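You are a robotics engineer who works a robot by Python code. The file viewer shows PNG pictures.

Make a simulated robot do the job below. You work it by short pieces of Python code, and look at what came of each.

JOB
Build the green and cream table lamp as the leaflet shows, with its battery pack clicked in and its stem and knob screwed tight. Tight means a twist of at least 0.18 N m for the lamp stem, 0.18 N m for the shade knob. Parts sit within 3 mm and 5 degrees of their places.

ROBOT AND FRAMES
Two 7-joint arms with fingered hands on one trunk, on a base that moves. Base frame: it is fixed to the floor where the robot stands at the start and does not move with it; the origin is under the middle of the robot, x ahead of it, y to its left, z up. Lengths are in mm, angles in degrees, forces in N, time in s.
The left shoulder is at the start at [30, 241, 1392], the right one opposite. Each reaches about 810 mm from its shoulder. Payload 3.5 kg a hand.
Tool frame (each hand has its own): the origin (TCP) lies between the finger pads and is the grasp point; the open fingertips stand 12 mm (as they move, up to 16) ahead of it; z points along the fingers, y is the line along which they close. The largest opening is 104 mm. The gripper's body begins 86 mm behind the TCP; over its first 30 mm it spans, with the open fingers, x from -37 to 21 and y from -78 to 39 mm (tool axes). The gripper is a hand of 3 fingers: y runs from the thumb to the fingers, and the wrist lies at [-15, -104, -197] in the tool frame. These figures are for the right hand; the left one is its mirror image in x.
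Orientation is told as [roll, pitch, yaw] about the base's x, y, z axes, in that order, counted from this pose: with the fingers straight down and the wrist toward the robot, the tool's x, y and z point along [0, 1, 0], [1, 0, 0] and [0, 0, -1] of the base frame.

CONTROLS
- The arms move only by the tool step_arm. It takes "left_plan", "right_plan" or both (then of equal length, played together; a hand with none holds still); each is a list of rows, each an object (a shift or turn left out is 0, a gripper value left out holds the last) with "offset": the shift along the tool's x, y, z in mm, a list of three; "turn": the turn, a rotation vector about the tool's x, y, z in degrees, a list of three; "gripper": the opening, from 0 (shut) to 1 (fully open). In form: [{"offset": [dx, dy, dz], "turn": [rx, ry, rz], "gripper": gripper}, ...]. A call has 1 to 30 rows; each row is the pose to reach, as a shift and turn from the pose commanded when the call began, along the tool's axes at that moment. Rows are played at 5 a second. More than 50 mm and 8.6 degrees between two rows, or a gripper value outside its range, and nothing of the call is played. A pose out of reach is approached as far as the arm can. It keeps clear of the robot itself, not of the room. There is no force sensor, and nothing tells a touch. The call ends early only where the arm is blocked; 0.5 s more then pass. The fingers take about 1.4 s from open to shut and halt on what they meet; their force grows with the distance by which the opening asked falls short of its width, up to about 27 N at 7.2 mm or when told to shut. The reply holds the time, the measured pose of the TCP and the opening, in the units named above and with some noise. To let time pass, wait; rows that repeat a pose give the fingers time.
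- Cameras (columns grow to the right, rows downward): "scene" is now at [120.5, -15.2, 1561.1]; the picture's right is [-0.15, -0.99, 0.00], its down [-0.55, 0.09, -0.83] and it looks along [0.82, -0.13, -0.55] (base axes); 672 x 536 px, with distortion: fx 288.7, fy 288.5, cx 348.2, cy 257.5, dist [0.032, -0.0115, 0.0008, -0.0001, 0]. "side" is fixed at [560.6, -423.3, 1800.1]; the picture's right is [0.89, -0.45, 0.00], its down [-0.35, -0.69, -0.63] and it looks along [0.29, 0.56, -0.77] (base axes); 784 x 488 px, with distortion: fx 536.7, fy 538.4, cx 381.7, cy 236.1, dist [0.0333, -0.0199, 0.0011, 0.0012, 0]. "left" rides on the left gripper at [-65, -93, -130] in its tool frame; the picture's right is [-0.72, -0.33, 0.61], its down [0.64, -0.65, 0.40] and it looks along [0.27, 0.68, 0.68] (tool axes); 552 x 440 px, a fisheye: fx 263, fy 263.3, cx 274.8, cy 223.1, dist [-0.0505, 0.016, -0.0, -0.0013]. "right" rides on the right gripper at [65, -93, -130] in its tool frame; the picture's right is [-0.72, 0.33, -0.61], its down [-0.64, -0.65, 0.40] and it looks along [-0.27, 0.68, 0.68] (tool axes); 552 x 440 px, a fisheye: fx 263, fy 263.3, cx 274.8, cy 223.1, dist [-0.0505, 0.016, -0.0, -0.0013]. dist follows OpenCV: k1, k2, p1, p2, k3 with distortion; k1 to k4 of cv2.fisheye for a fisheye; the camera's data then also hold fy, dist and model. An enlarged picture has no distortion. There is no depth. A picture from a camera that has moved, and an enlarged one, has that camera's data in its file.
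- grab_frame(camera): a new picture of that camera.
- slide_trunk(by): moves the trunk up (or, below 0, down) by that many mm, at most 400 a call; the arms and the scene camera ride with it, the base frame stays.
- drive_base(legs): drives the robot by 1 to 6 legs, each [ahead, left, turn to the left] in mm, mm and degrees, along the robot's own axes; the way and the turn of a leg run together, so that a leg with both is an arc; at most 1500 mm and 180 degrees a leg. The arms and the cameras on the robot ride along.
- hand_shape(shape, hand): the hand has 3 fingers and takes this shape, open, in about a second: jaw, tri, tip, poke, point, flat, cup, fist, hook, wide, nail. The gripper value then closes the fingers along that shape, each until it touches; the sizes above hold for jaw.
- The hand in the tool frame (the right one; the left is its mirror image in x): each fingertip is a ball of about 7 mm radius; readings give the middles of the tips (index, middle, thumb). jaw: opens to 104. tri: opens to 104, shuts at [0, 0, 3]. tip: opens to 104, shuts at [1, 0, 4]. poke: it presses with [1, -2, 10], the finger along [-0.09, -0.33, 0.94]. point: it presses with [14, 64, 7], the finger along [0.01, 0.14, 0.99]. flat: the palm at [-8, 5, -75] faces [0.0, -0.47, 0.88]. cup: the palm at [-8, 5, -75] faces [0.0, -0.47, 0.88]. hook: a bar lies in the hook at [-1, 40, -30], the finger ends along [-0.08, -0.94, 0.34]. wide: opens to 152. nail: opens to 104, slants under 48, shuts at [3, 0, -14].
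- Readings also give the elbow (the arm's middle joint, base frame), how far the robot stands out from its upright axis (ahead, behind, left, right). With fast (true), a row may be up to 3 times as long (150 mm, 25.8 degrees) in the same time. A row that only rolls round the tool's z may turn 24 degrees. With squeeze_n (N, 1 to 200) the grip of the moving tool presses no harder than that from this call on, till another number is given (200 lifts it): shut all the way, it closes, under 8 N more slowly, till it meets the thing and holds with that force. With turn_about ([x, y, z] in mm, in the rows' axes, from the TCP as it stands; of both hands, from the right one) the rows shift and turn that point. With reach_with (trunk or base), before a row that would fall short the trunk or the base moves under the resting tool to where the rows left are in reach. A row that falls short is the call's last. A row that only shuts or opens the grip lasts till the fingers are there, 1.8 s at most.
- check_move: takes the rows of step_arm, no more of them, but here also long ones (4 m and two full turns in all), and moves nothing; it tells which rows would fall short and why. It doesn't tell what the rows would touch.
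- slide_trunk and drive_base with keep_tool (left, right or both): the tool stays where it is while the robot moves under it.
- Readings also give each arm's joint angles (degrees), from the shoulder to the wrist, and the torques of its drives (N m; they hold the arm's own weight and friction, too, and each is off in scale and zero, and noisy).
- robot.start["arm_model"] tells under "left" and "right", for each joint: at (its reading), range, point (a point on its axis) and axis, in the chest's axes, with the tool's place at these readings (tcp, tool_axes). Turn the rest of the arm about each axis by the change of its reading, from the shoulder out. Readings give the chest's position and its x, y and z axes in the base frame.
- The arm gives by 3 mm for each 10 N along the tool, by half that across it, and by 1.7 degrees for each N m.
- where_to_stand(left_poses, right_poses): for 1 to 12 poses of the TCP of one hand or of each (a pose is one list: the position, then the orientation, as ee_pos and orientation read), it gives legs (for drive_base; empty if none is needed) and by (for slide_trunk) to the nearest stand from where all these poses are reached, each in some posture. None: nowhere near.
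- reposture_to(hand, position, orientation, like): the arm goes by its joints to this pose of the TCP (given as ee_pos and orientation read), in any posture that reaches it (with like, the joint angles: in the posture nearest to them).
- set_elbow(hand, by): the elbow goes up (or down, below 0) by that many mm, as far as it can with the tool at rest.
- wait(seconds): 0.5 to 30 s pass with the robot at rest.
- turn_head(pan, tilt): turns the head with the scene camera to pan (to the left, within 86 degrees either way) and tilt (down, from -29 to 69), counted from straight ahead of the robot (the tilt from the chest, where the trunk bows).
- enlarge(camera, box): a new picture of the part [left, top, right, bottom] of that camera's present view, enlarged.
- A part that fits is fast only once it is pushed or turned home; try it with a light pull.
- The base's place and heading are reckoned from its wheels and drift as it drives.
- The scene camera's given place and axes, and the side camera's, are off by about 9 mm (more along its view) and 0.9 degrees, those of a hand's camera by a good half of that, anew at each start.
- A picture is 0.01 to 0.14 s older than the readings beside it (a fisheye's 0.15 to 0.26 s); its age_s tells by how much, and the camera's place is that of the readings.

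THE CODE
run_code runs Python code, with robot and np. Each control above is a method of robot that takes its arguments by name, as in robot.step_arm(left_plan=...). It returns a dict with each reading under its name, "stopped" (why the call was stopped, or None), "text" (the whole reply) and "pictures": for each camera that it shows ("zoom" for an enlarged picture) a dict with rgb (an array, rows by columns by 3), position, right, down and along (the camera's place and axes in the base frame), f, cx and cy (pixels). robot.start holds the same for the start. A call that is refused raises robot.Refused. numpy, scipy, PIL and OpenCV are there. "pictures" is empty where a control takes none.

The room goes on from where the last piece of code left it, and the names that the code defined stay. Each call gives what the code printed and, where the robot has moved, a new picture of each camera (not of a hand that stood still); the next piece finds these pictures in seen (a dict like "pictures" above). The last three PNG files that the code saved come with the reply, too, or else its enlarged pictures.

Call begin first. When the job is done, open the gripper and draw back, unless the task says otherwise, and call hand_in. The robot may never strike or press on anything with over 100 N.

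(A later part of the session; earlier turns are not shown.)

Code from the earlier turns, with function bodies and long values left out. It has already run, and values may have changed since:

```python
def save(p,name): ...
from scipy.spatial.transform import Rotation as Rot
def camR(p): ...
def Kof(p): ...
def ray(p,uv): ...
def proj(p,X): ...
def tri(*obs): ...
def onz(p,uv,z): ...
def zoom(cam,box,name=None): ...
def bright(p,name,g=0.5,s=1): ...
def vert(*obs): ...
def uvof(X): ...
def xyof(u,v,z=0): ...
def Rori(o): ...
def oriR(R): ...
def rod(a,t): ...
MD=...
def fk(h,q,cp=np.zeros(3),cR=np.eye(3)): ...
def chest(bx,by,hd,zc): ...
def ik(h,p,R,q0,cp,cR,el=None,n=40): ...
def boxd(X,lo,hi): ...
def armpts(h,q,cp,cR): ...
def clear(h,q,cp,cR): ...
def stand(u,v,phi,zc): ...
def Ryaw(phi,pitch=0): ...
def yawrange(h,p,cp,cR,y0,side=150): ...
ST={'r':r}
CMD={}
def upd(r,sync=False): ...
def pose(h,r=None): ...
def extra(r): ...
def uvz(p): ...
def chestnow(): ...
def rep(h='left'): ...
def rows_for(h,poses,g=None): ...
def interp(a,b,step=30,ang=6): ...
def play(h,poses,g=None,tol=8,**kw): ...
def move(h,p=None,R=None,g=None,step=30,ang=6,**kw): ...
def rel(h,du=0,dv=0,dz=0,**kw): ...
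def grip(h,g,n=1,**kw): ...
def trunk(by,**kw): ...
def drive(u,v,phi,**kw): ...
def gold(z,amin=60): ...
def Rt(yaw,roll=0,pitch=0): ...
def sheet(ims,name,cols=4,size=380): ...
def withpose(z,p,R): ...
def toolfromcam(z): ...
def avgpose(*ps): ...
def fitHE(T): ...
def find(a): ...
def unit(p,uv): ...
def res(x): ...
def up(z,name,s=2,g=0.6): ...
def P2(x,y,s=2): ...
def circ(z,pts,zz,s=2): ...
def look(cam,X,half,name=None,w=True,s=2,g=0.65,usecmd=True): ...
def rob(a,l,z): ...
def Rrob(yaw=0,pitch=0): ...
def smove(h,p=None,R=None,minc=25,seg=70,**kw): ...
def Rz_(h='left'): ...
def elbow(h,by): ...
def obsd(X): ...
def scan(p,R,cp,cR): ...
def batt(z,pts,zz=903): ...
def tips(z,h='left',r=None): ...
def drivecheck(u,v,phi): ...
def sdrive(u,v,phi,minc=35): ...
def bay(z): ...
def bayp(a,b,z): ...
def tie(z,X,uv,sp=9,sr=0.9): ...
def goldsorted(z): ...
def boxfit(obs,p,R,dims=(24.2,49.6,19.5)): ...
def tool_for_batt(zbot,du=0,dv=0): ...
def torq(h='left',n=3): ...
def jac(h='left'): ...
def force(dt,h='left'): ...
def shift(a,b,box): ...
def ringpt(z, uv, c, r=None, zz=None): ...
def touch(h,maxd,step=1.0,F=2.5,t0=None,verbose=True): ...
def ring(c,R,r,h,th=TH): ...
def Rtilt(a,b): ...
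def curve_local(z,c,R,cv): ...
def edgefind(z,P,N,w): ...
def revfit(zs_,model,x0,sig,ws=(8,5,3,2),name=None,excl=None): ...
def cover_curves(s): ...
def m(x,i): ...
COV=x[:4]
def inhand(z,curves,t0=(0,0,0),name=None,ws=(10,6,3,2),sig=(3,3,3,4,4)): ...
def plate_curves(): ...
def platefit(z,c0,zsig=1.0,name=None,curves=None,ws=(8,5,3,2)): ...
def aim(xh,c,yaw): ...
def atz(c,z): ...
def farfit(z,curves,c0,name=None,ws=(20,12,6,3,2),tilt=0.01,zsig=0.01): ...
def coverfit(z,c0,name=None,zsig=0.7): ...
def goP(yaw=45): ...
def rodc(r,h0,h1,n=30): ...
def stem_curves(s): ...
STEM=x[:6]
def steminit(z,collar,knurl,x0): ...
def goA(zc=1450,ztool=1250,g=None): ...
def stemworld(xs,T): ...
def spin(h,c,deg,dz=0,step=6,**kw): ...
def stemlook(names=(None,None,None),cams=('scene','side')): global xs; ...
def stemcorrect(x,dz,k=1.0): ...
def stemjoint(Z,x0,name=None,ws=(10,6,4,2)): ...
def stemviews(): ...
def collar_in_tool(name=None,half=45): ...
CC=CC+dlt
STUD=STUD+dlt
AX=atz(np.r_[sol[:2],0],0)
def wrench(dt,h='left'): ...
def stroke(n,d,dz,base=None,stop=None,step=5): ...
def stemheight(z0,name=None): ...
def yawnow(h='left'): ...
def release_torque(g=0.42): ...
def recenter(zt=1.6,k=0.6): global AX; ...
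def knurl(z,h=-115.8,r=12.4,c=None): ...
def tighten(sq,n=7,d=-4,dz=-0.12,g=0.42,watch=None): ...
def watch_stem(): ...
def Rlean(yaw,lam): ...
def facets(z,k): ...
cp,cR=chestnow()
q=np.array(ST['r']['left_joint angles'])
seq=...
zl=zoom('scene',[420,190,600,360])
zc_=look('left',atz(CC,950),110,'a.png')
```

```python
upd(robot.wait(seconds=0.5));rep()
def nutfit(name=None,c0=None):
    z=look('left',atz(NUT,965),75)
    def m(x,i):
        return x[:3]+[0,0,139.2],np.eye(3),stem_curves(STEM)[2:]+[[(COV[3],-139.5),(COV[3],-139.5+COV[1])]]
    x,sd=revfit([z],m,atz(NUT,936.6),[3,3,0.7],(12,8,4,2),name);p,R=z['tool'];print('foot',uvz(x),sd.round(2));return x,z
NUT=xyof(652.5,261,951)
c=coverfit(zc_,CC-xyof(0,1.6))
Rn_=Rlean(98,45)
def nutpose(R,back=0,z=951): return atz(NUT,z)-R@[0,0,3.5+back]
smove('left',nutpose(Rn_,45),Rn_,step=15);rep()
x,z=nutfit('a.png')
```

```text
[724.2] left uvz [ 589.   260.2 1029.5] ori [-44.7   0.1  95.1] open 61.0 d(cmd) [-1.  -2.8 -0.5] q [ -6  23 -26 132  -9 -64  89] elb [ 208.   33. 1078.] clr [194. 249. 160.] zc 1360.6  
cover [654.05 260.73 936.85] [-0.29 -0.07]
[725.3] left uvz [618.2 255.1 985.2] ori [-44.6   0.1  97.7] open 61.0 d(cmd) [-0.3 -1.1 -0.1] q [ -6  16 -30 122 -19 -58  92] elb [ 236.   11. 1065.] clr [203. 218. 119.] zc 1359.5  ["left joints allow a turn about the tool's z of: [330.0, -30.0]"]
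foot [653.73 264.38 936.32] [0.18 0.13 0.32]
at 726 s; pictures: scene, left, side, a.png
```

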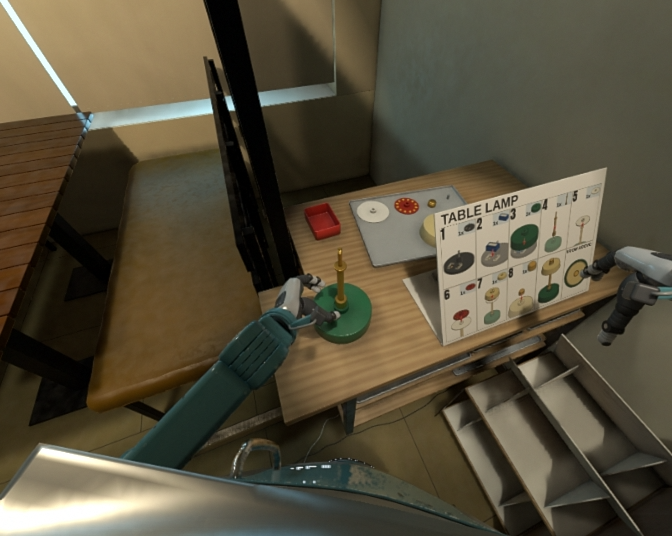

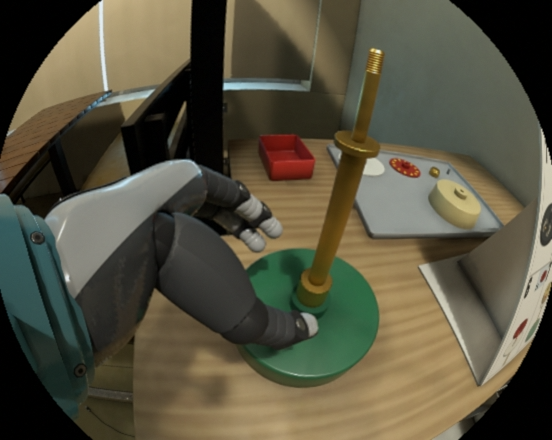

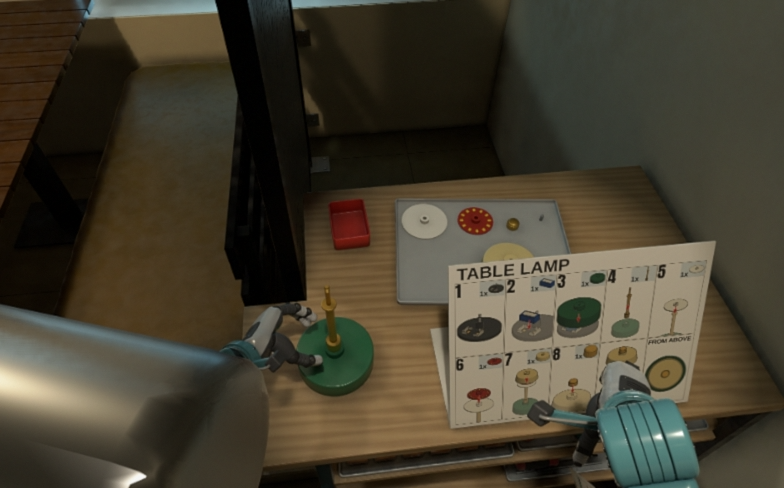

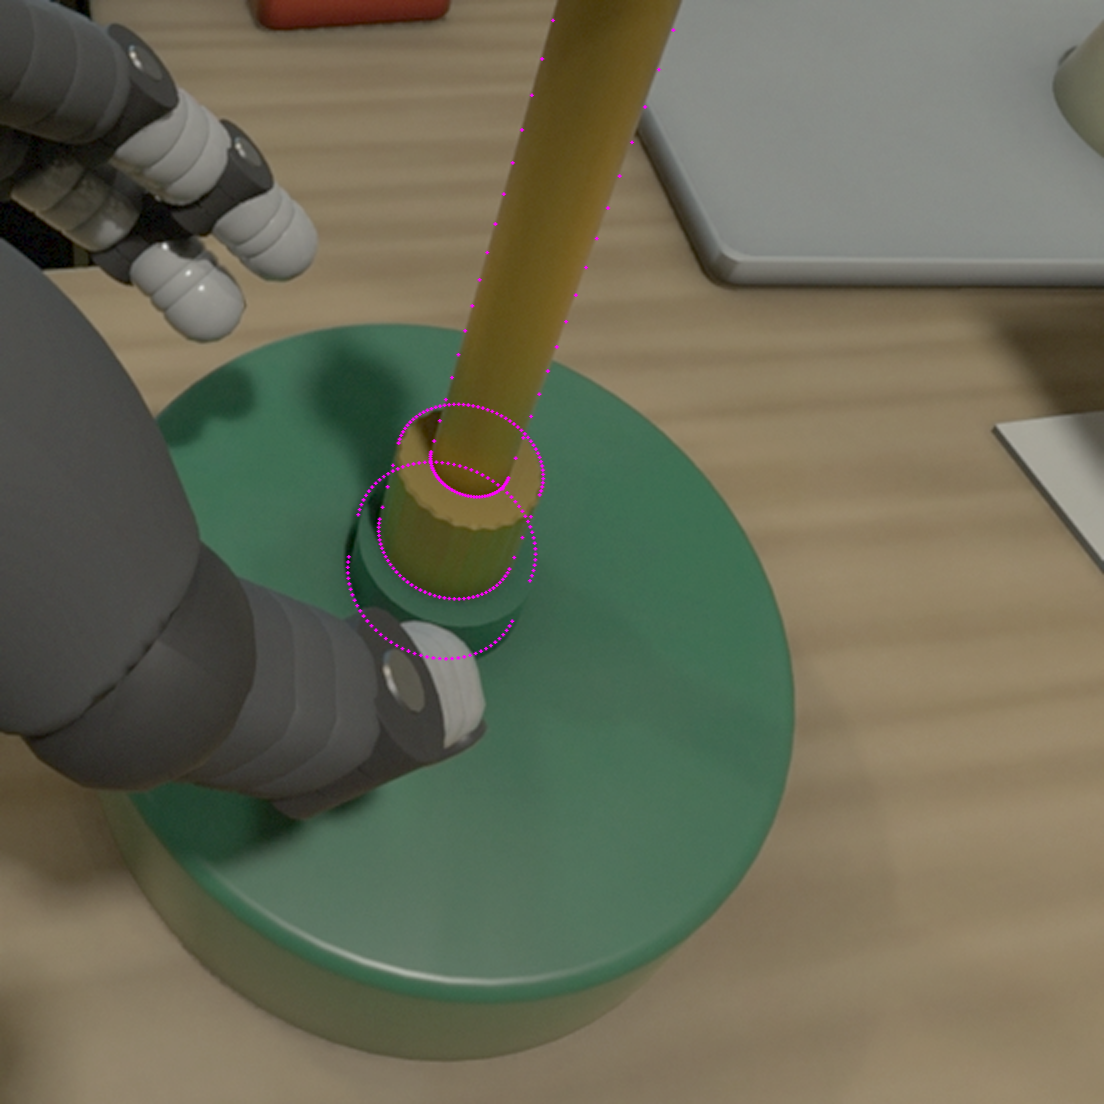

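```python
z=look('left',atz(CC,930),100);c=coverfit(z,xyof(653.5,261,936.5),zsig=0.4)
NUT=xyof(653.3,261.8,951)
smove('left',nutpose(Rn_,0),Rn_,step=10,g=0.5);rep()
z=look('left',atz(CC,930),105);c=coverfit(z,xyof(653.5,261,936.5),'b.png',zsig=0.4)
x,z=nutfit('a.png');rep()
zs_=look('side',atz(CC,960),70,'c.png',w=False,s=1)
print(ST['r']['left_fingertips'])
```

```text
cover [653.88 263.16 936.12] [-0.26 -0.26]
[727.8] left uvz [650.2 259.9 952. ] ori [-44.6   0.   97.7] open 50.9 d(cmd) [-0.7 -1.6 -1.5] q [ -3  12 -33 111 -23 -54  97] elb [ 261.   16. 1060.] clr [199. 189.  84.] zc 1359.4  ["left joints allow a turn about the tool's z of: [330.0, -30.0]"]
cover [653.7  261.61 936.05] [-0.33  0.03]
foot [653.72 262.95 936.05] [0.14 0.16 0.3 ]
[728.8] left uvz [649.6 259.9 951.8] ori [-44.6   0.1  97.7] open 50.9 d(cmd) [-1.2 -1.6 -1.7] q [ -3  12 -33 111 -23 -54  96] elb [ 261.   16. 1060.] clr [198. 190.  84.] zc 1359.4  
[[-8.9, 32.8, 4.5], [8.7, 33.1, 3.9], [-0.3, -33.7, 2.8]]
at 729 s; pictures: scene, left, side, b.png, a.png, c.png
```

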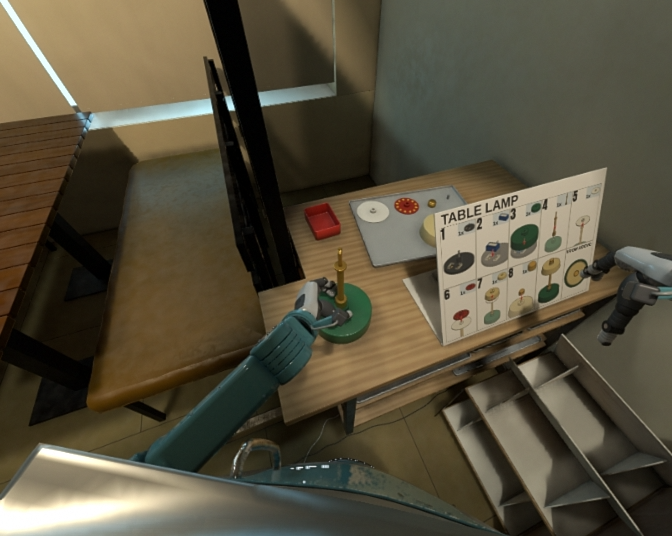

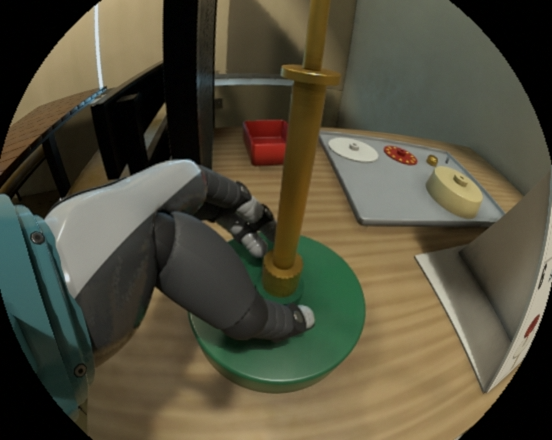

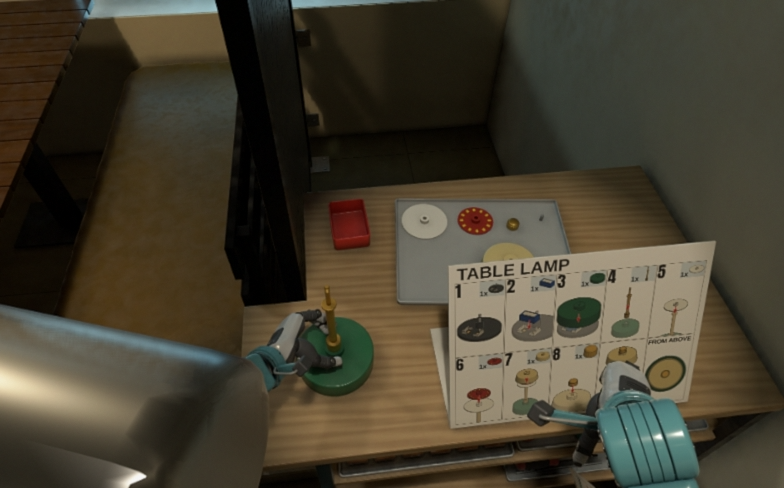

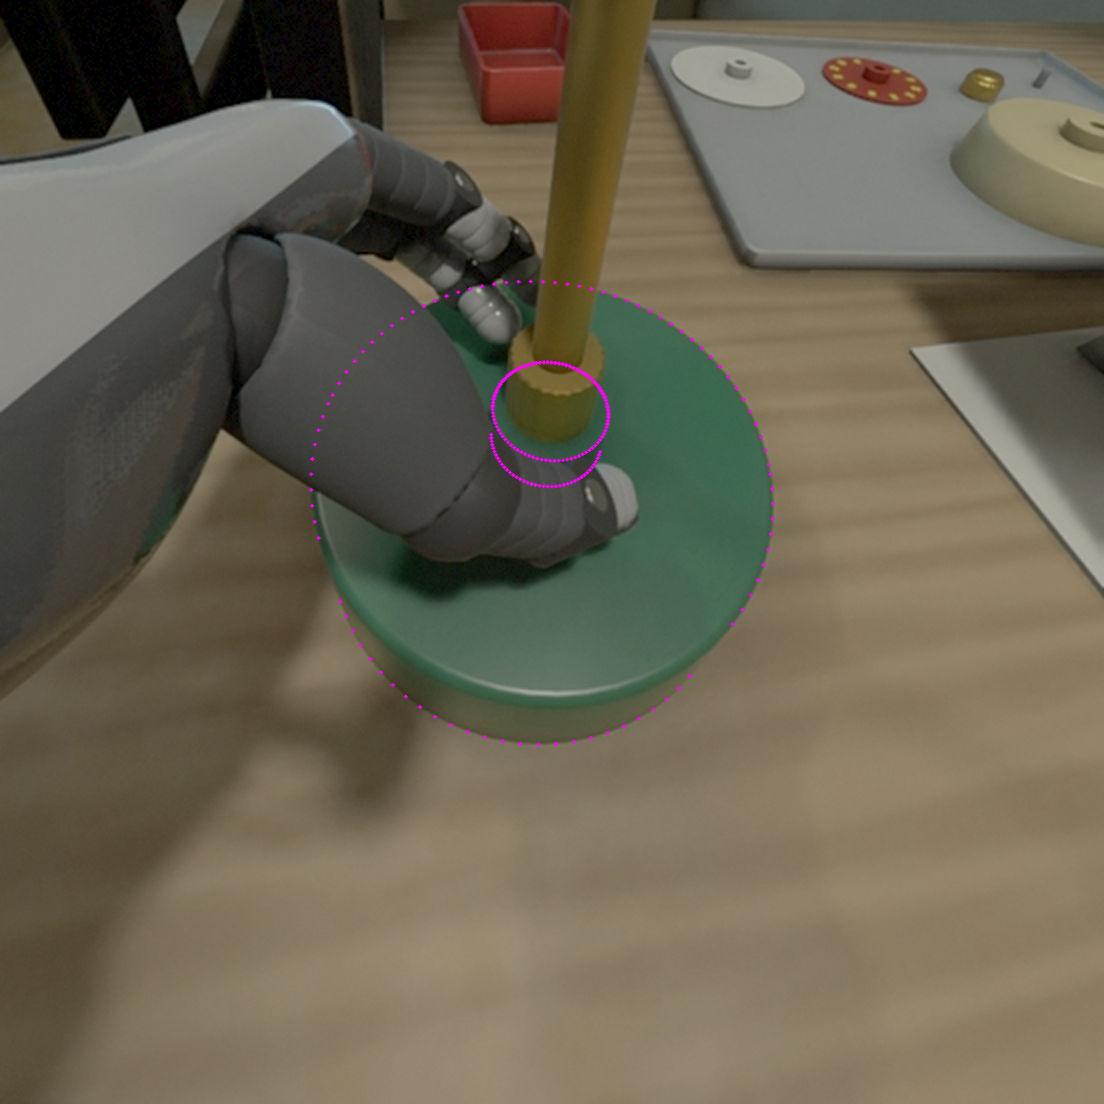

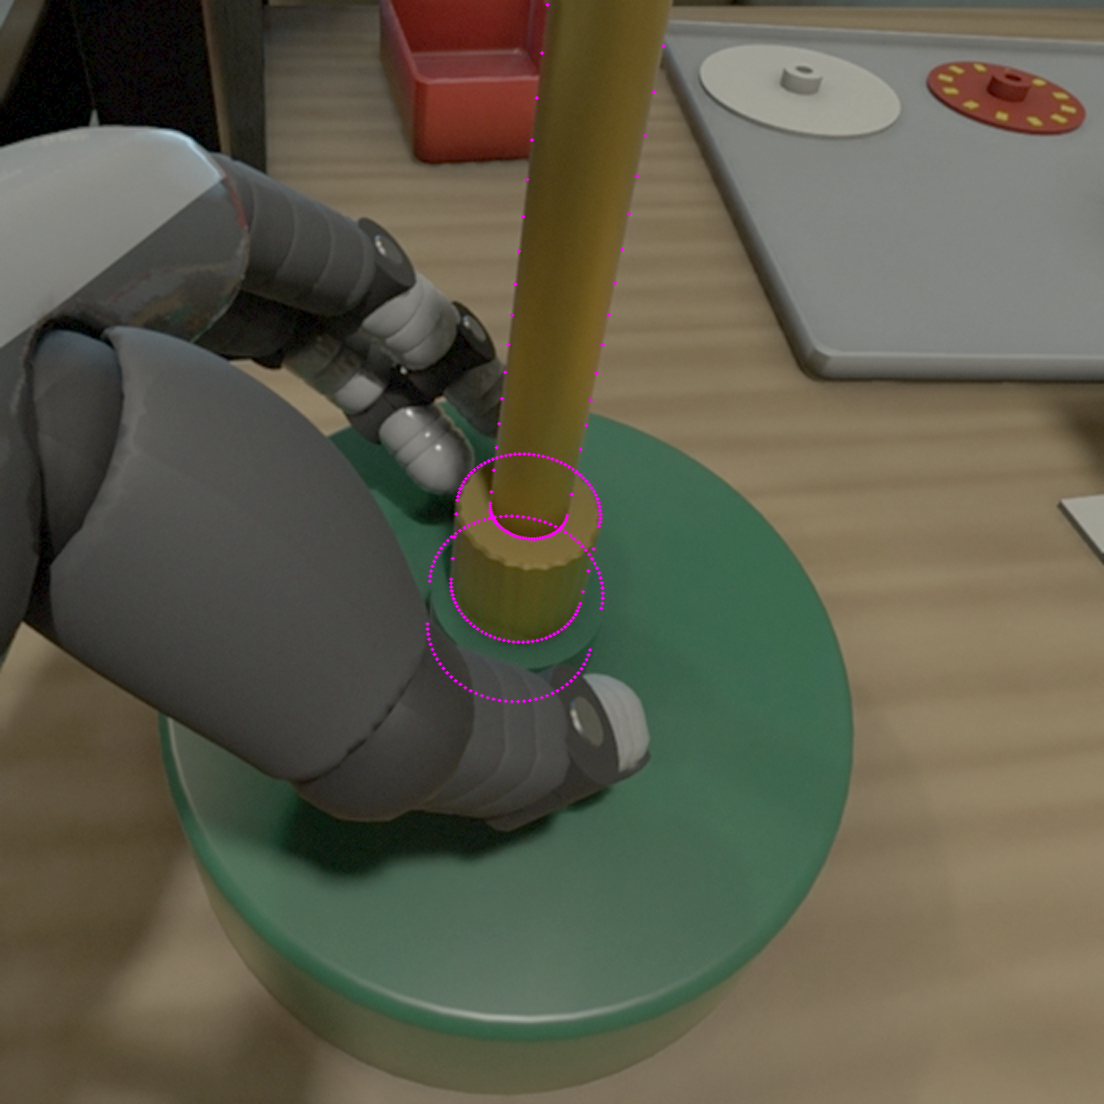

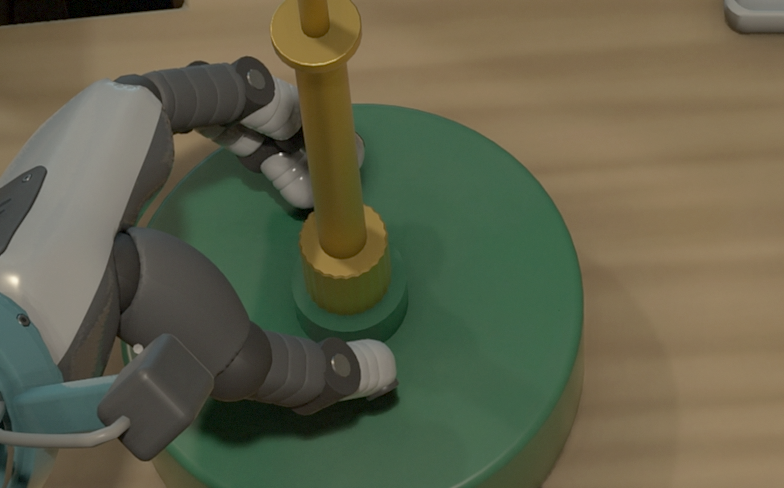

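```python
def resync(h='left',n=5):
    ps=[]
    for i in range(n): upd(robot.wait(seconds=0.5));ps.append(pose(h))
    p,R=avgpose(*ps);d=uvz(p+[0,0,0.4]-CMD[h][0]);a=Rot.from_matrix(R@CMD[h][1].T).as_rotvec(degrees=True);CMD[h]=(p+[0,0,0.4],R);print('resync',d.round(2),a.round(2))
resync()
NUT=xyof(653.2,262,951)
move('left',nutpose(Rn_,0,951),Rn_,g=0.4);rep()
t0=torq(n=2)
grip('left',0.0,2,squeeze_n=8)
t1=torq(n=2);print(wrench(t1-t0));rep();print(ST['r']['left_fingertips'])
z=look('left',atz(NUT,950),50,'a.png')
zs_=look('side',atz(CC,960),70,'c.png',w=False,s=1)
zs_=look('scene',atz(CC,950),70,'b.png',w=False,s=1)
```

```text
resync [-1.13 -1.56 -1.19] [-0.01  0.41 -0.3 ]
[732.0] left uvz [650.  262.3 953.1] ori [-45.2  -0.1  98.1] open 43.2 d(cmd) [-0.8  0.6 -0.4] q [ -3  12 -33 111 -24 -53  97] elb [ 266.   14. 1060.] clr [197. 189.  85.] zc 1359.4  ["left joints allow a turn about the tool's z of: [330.0, -30.0]"]
[ 0.5   0.4  -0.3   0.02]
[735.5] left uvz [650.4 262.4 952.7] ori [-45.2  -0.2  98.2] open 21.7 d(cmd) [-0.4  0.7 -0.8] q [ -3  12 -33 111 -24 -53  97] elb [ 267.   14. 1060.] clr [197. 189.  84.] zc 1359.4  
[[-8.0, 17.2, 3.7], [8.3, 18.3, 4.0], [-0.1, -18.3, 2.8]]
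at 736 s; pictures: scene, left, side, a.png, c.png, b.png
```

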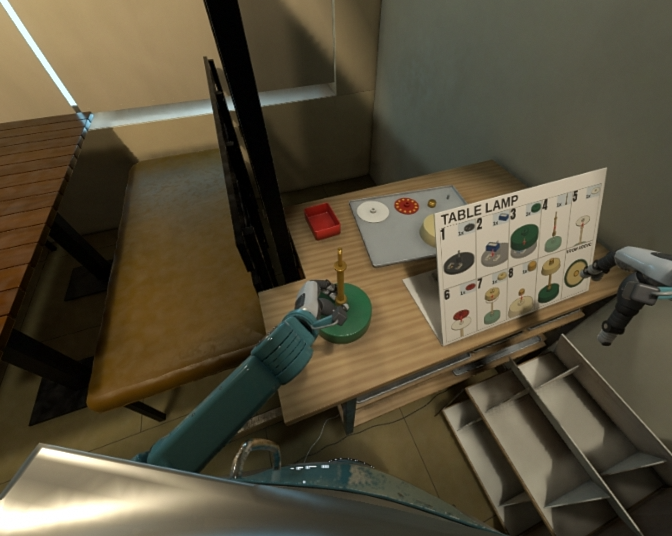

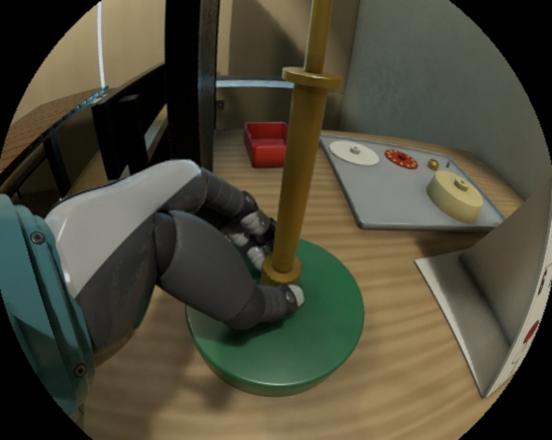

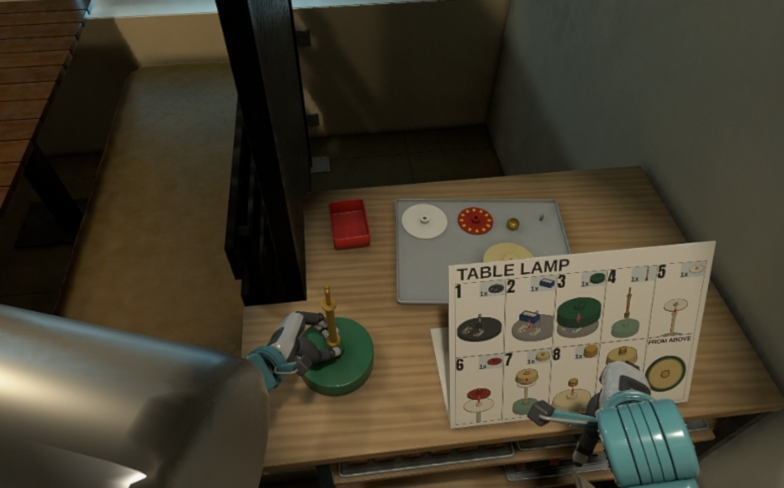

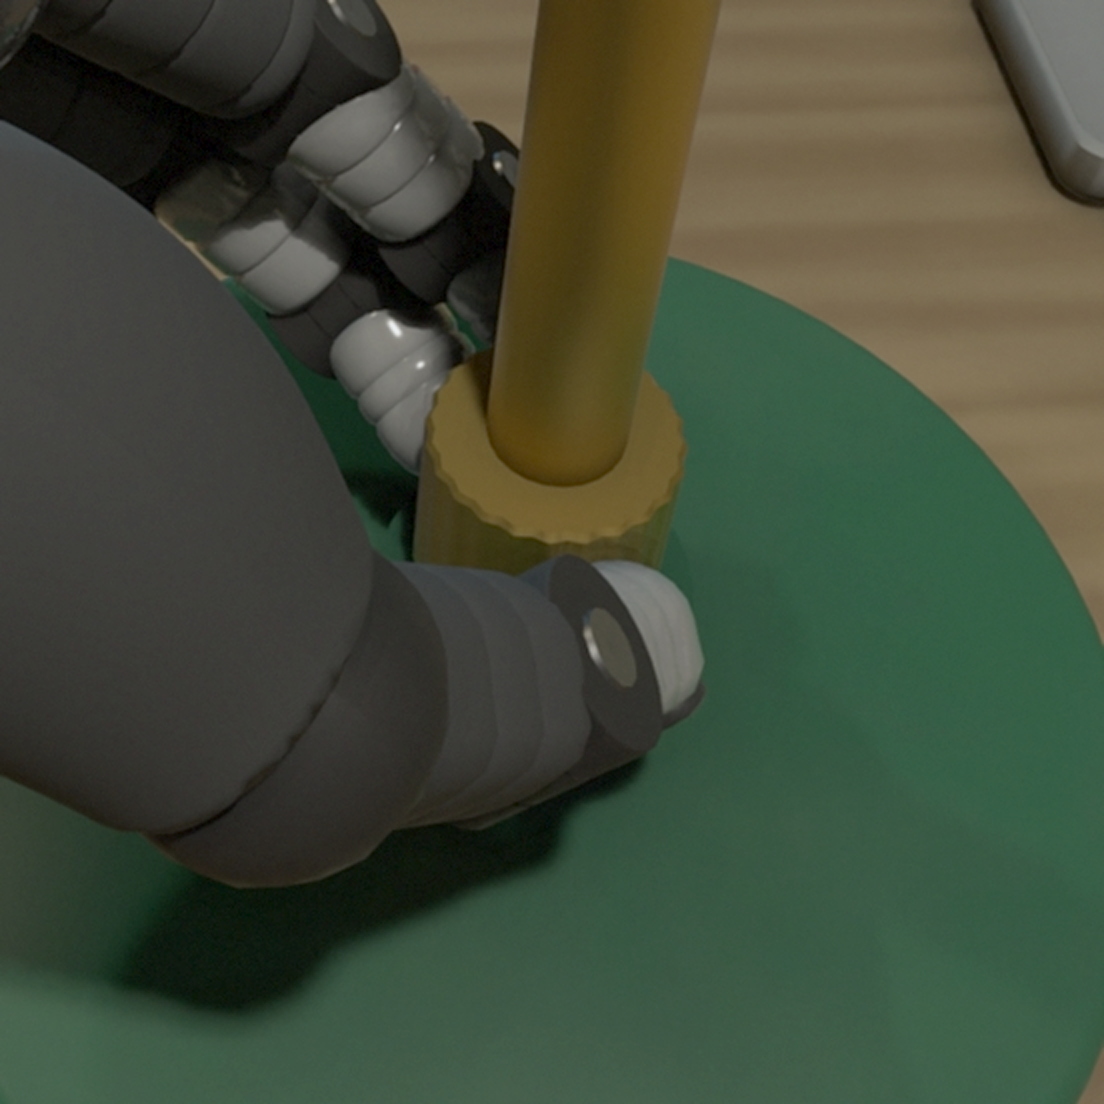

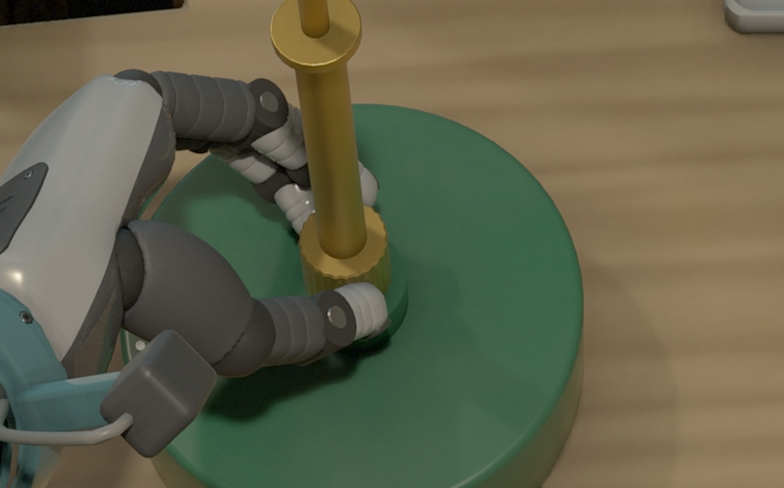

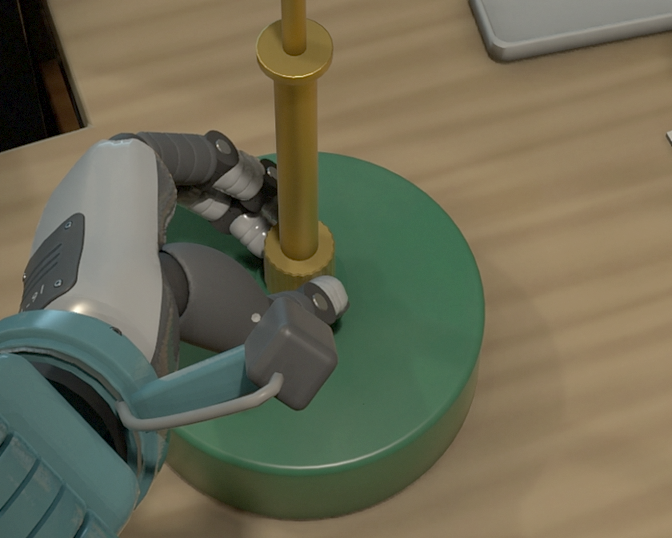

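```python
AX=atz(NUT,0)
def wrench2(dt,sm=0.25,h='left'):
    J=jac(h);w=1/np.array([0.25,0.25,0.2,0.15,0.04,0.04,0.012])
    A=np.vstack([(J*w).T,np.c_[np.zeros((2,3)),np.eye(3)[:2]/sm]]);b=np.r_[-np.array(dt)*w,0,0]
    f=np.linalg.lstsq(A,b,rcond=None)[0];sd=np.sqrt(np.diag(np.linalg.inv(A.T@A)))
    r_=(atz(AX,pose(h)[0][2])-pose(h)[0])/1000;M=f[3:]-np.cross(r_,f[:3])
    return np.r_[uvz(f[:3]).round(1),uvz(M).round(2),sd[5].round(2)]
def watch2():
    z=look('side',atz(CC,960),70,w=False);A,k=knurl(z);F=facets(z,k);return A[26],k,F[64],z
grip('left',0.42,1)
print(spin('left',AX,-40,dry=True))
n=10;d=-4;B=[]
spin('left',AX,6,step=3);spin('left',AX,-6,step=2)
for i in range(n):
    r=spin('left',AX,d,step=2);B.append((np.array(r['left_joint torques']),torq(n=1),np.array(r['left_joint angles'])))
rep()
spin('left',AX,-d*n+6,step=4);spin('left',AX,-6,step=2);rep()
W0=watch2();print(abs(W0[0]),uvz(W0[1]),abs(W0[2]),np.degrees(np.angle(W0[2]))/64)
W1=watch2();print(np.degrees(np.angle(W1[0]/W0[0]))/26,uvz(W1[1]),abs(W1[2]),np.degrees(np.angle(W1[2]))/64)
print(np.array([b[2] for b in B]).round())
```

```text
(array([155., 192.,  85.,  -0.]), array([ 26.,  41., -56., 101.,  36., -26.,  66.]))
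[751.9] left uvz [651.3 265.1 953.8] ori [-45.   -0.2  58.2] open 43.2 d(cmd) [0.2 1.8 0.3] q [ 29  42 -61 101  33 -25  72] elb [ 206.  188. 1153.] clr [155. 199.  86.] zc 1359.4  
[755.8] left uvz [651.4 261.3 954.1] ori [-45.   -0.1  98.5] open 43.2 d(cmd) [ 0.7 -0.4  0.6] q [  1  16 -38 111 -24 -56 104] elb [ 256.   39. 1063.] clr [197. 189.  85.] zc 1359.5  ["left joints allow a turn about the tool's z of: [330.0, -40.0]"]
1486.5742109734192 [638.87 265.33 936.59] 0.04803295469026368 -1.4596616077610733
0.019690418325453204 [638.88 265.33 936.59] 0.05924965688252809 -1.3845907253510665
[[  2.  19. -38. 111. -20. -53. 101.]
 [  3.  22. -38. 111. -14. -51.  98.]
 [  5.  25. -39. 111.  -9. -48.  96.]
 [  7.  28. -41. 110.  -4. -45.  94.]
 [ 10.  30. -42. 109.   1. -42.  91.]
 [ 12.  33. -45. 108.   7. -39.  88.]
 [ 16.  36. -47. 107.  12. -36.  85.]
 [ 19.  38. -51. 105.  18. -32.  82.]
 [ 24.  41. -56. 103.  26. -28.  77.]
 [ 29.  42. -61. 101.  33. -25.  72.]]
at 756 s; pictures: scene, left, side, 1233_zoom.png, 1235_zoom.png
```

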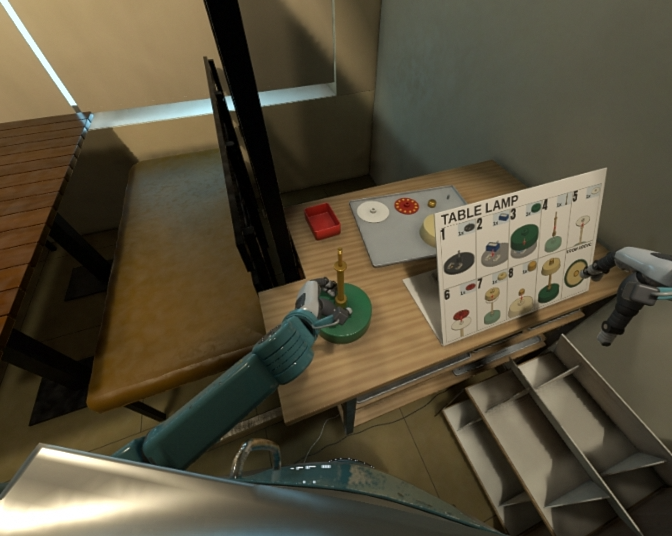

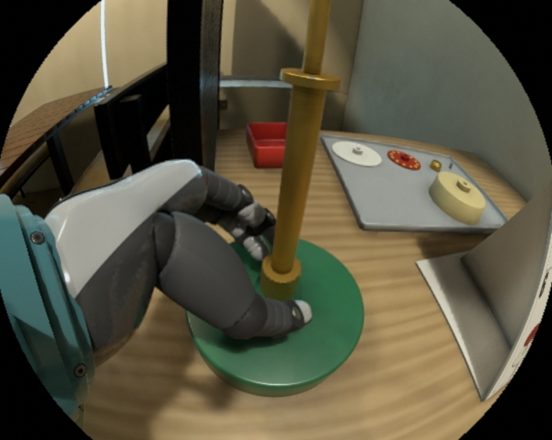

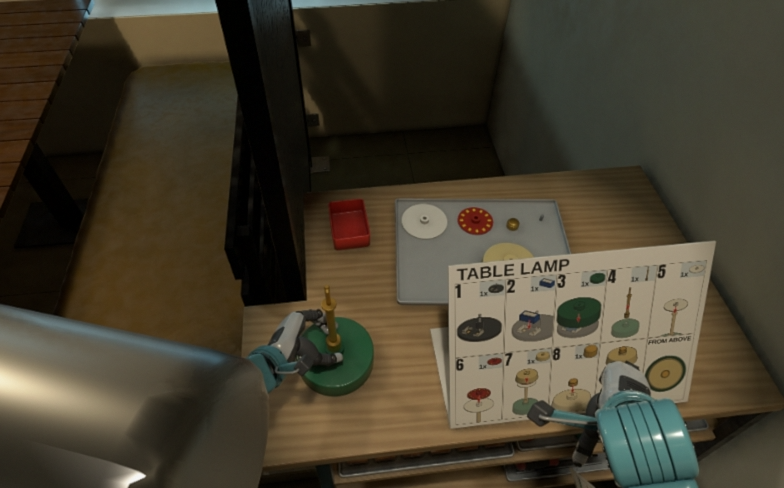

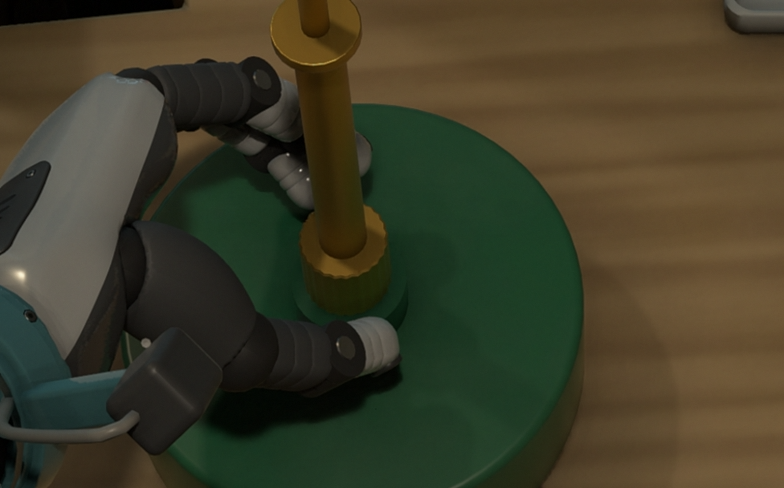

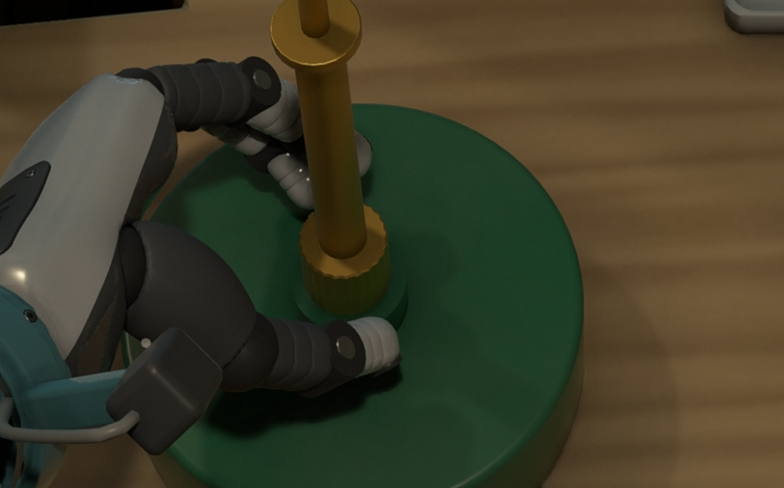

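```python
grip('left',0.0,2,squeeze_n=26);print(ST['r']['left_opening'],ST['r']['left_fingertips'])
Wp=watch2();ks=np.degrees(np.angle(Wp[0]/W1[0]))/26;fs=0;steps=0;ims=[]
for i in range(n):
    r=spin('left',AX,d,dz=-0.25 if i<4 else -0.05,step=2);t=np.array(r['left_joint torques']);t2=torq(n=1);steps+=1
    W=watch2();ks+=np.degrees(np.angle(W[0]/Wp[0]))/26;fs+=np.degrees(np.angle(W[2]/Wp[2]))/64;Wp=W;ims.append(W[3]['rgb'])
    w1,w2=wrench2(t-B[i][0]),wrench2(t2-B[i][1])
    print(i,w1,w2,'| stem',round(ks,2),'cover',round(fs,2),round(abs(W[2]),3),uvof(W[1]).round(2),ST['r']['left_opening'],'dq',abs(np.array(r['left_joint angles'])-B[i][2]).max().round(1))
    if min(w1[5],w2[5])<-0.36 or max(w1[5],w2[5])>0.36 or np.hypot(*w2[:2])>8: break
print(ST['r']['left_fingertips']);rep()
z=look('left',atz(NUT,950),50,'a.png')
sheet([(255*(i/255.)**0.65).astype(np.uint8) for i in ims],'b.png',cols=3,size=500)
```

```text
18.9 [[-8.6, 14.6, 4.4], [9.7, 16.9, 4.5], [-0.9, -16.6, 1.7]]
0 [ 0.1   1.7   2.   -0.09 -0.12 -0.4   0.12] [ 2.1   1.2   0.    0.23 -0.03  0.05  0.12] | stem 0.14 cover -0.18 0.054 [638.88 265.27] 18.3 dq 0.5
[[-9.5, 13.8, 3.8], [9.9, 17.1, 3.1], [-0.5, -17.9, 1.6]]
[758.8] left uvz [653.2 263.1 952.2] ori [-45.   -0.3  94.3] open 18.3 d(cmd) [ 2.5  1.2 -1. ] q [  2  19 -38 111 -20 -53 101] elb [ 248.   53. 1068.] clr [192. 190.  85.] zc 1359.5
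at 759 s; pictures: scene, left, side, a.png, b.png
```

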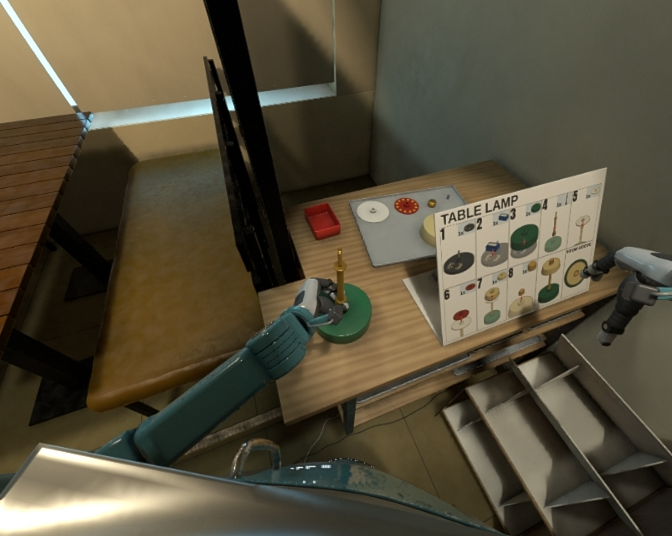

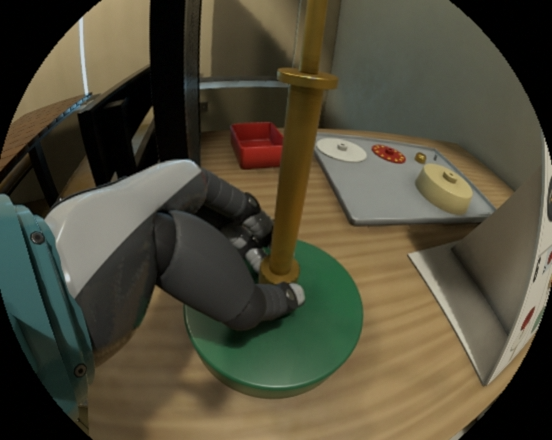

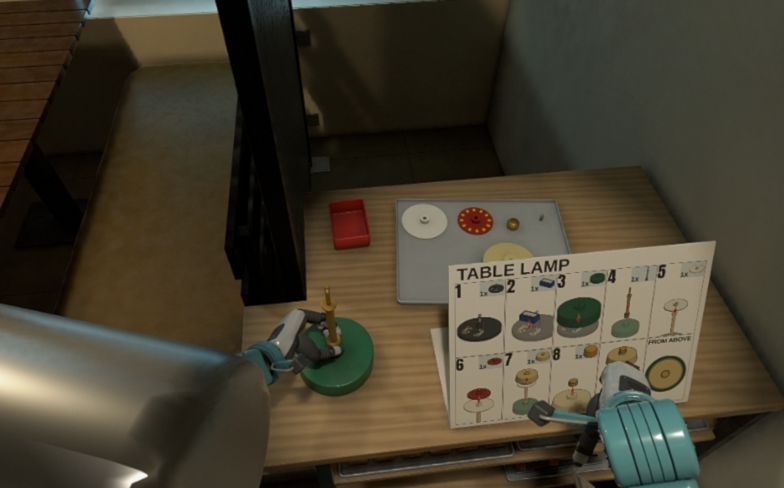

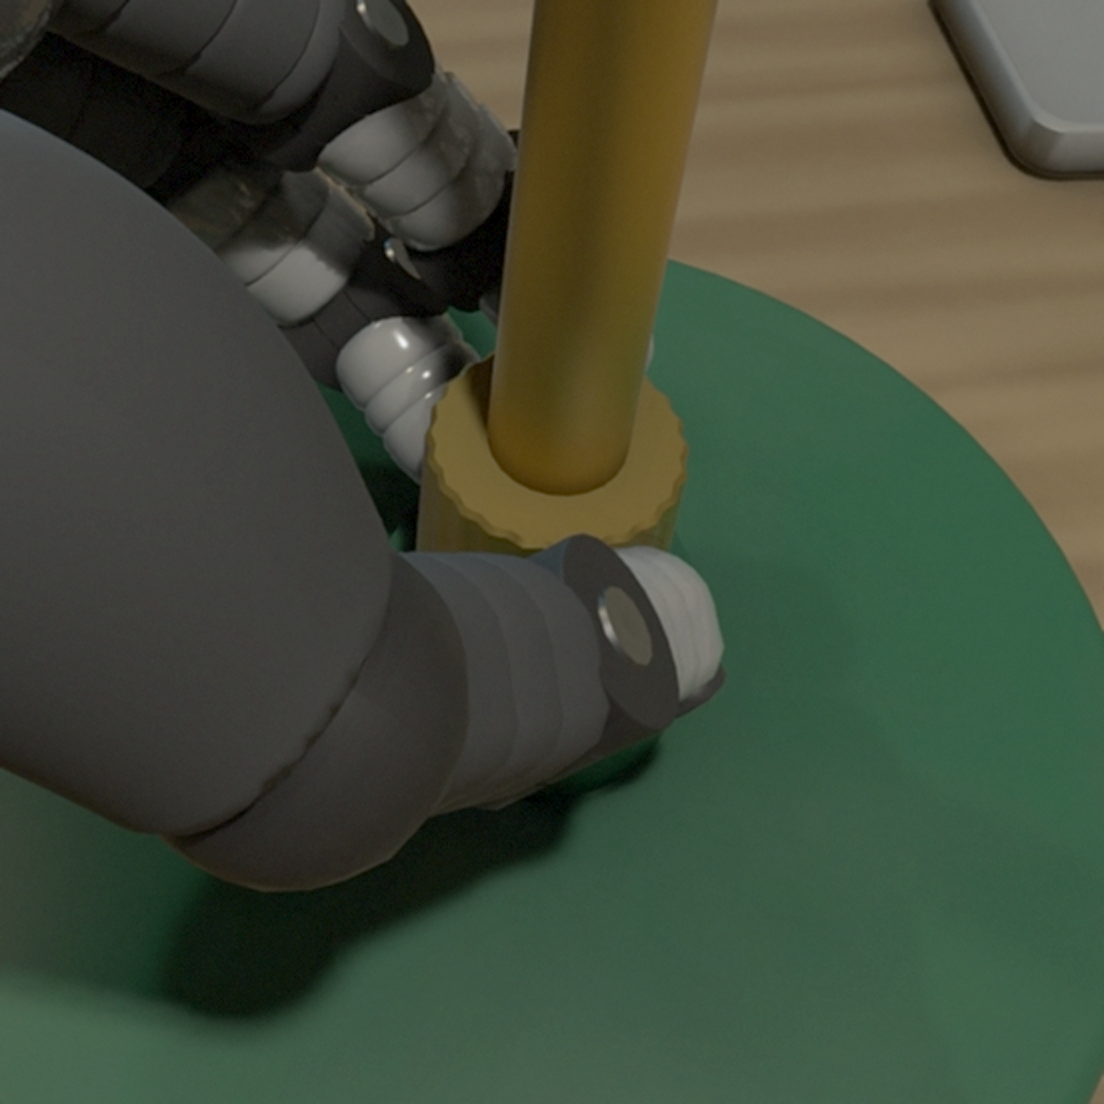

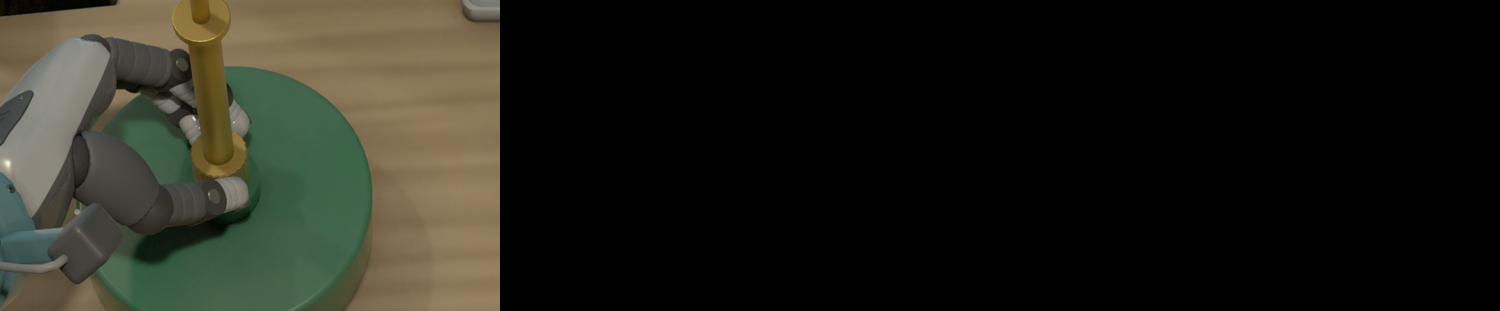

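```python
Bs=np.array([b[1] for b in B]);ii=np.arange(n);Bf=np.array([np.polyval(np.polyfit(ii,Bs[:,j],2),ii) for j in range(7)]).T;print('baseline resid',(Bs-Bf).std(0).round(3))
print('axes',uvz(jac()[3:,6]).round(2),uvz(jac()[3:,5]).round(2),uvz(jac()[3:,4]).round(2))
ims=[];LOG=[]
for i in range(steps,n):
    r=spin('left',AX,d,dz=-0.25 if i<4 else -0.05,step=2);t2=torq(n=3);steps+=1
    W=watch2();ks+=np.degrees(np.angle(W[0]/Wp[0]))/26;fs+=np.degrees(np.angle(W[2]/Wp[2]))/64;Wp=W;ims.append(W[3]['rgb'])
    w2=wrench2(t2-Bf[i]);w1=wrench2(t2-Bf[i],0.06);LOG.append((t2-Bf[i],jac()))
    print(i,w2,w1[5],'dt',(t2-Bf[i])[4:].round(3),'| stem',round(ks,2),'cover',round(fs,2),round(abs(W[2]),3),uvof(W[1]).round(2),ST['r']['left_opening'],'dq',abs(np.array(r['left_joint angles'])-B[i][2]).max().round(1))
    if min(abs(w1[5]),abs(w2[5]))>0.36 or np.hypot(*w2[:2])>8 or ST['r']['left_opening']<13 or abs(ks)>14: break
print(ST['r']['left_fingertips']);rep()
z=look('left',atz(NUT,950),50,'a.png')
sheet([(255*(i/255.)**0.65).astype(np.uint8) for i in ims],'b.png',cols=3,size=500)
```

```text
baseline resid [0.12 0.26 0.04 0.04 0.01 0.01 0.01]
axes [-0.52 -0.65  0.56] [ 0.34 -0.76 -0.56] [-0.94 -0.31 -0.15]
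1 [3.6  0.9  0.   0.24 0.01 0.2  0.12] 0.02 dt [ 0.21 -0.49 -0.05] | stem 0.13 cover -0.1 0.036 [638.86 265.26] 17.5 dq 0.9
2 [ 2.7   0.2   2.3   0.13 -0.04  0.15  0.12] 0.08 dt [ 0.14 -0.76 -0.16] | stem 0.19 cover -0.16 0.04 [638.84 265.31] 18.0 dq 0.8
3 [ 2.7  -1.2   2.5   0.05  0.01  0.16  0.11] 0.12 dt [-0.11 -0.79 -0.18] | stem -0.21 cover -0.25 0.05 [638.81 265.31] 17.7 dq 2.2
4 [ 2.5  -0.1   2.4   0.06 -0.01  0.15  0.11] 0.12 dt [ 0.04 -0.71 -0.18] | stem -0.94 cover -0.56 0.042 [638.8 265.3] 17.7 dq 2.0
5 [ 2.2  -0.4   2.7   0.09 -0.04  0.17  0.12] 0.11 dt [ 0.04 -0.75 -0.18] | stem -1.8 cover -0.28 0.031 [638.78 265.3 ] 17.0 dq 2.1
6 [ 2.6  -0.8   3.2   0.11 -0.06  0.18  0.12] 0.11 dt [-0.04 -0.94 -0.21] | stem -1.15 cover -0.52 0.036 [638.79 265.27] 17.0 dq 2.1
7 [ 2.2  -1.1   3.2   0.14 -0.07  0.28  0.13] 0.17 dt [-0.06 -0.88 -0.23] | stem -3.82 cover -0.78 0.032 [638.77 265.28] 16.3 dq 2.2
8 [ 2.3  -0.5   2.6   0.06 -0.13  0.18  0.14] 0.14 dt [-0.1  -0.84 -0.23] | stem -5.58 cover -0.24 0.016 [638.75 265.29] 16.1 dq 2.9
9 [ 2.4  -3.1   4.1   0.27 -0.26  0.32  0.15] 0.05 dt [-0.22 -1.33 -0.21] | stem -9.18 cover -0.23 0.053 [638.75 265.29] 16.6 dq 2.6
[[-9.4, 14.1, 4.0], [9.2, 15.2, 2.8], [-0.2, -18.8, 1.9]]
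[779.5] left uvz [653.  263.2 954. ] ori [-45.2  -0.4  58.6] open 16.6 d(cmd) [ 1.9 -0.1  1.8] q [ 29  43 -62 101  31 -25  75] elb [ 203.  191. 1148.] clr [157. 198.  85.] zc 1358.1
at 780 s; pictures: scene, left, side, a.png, b.png
```

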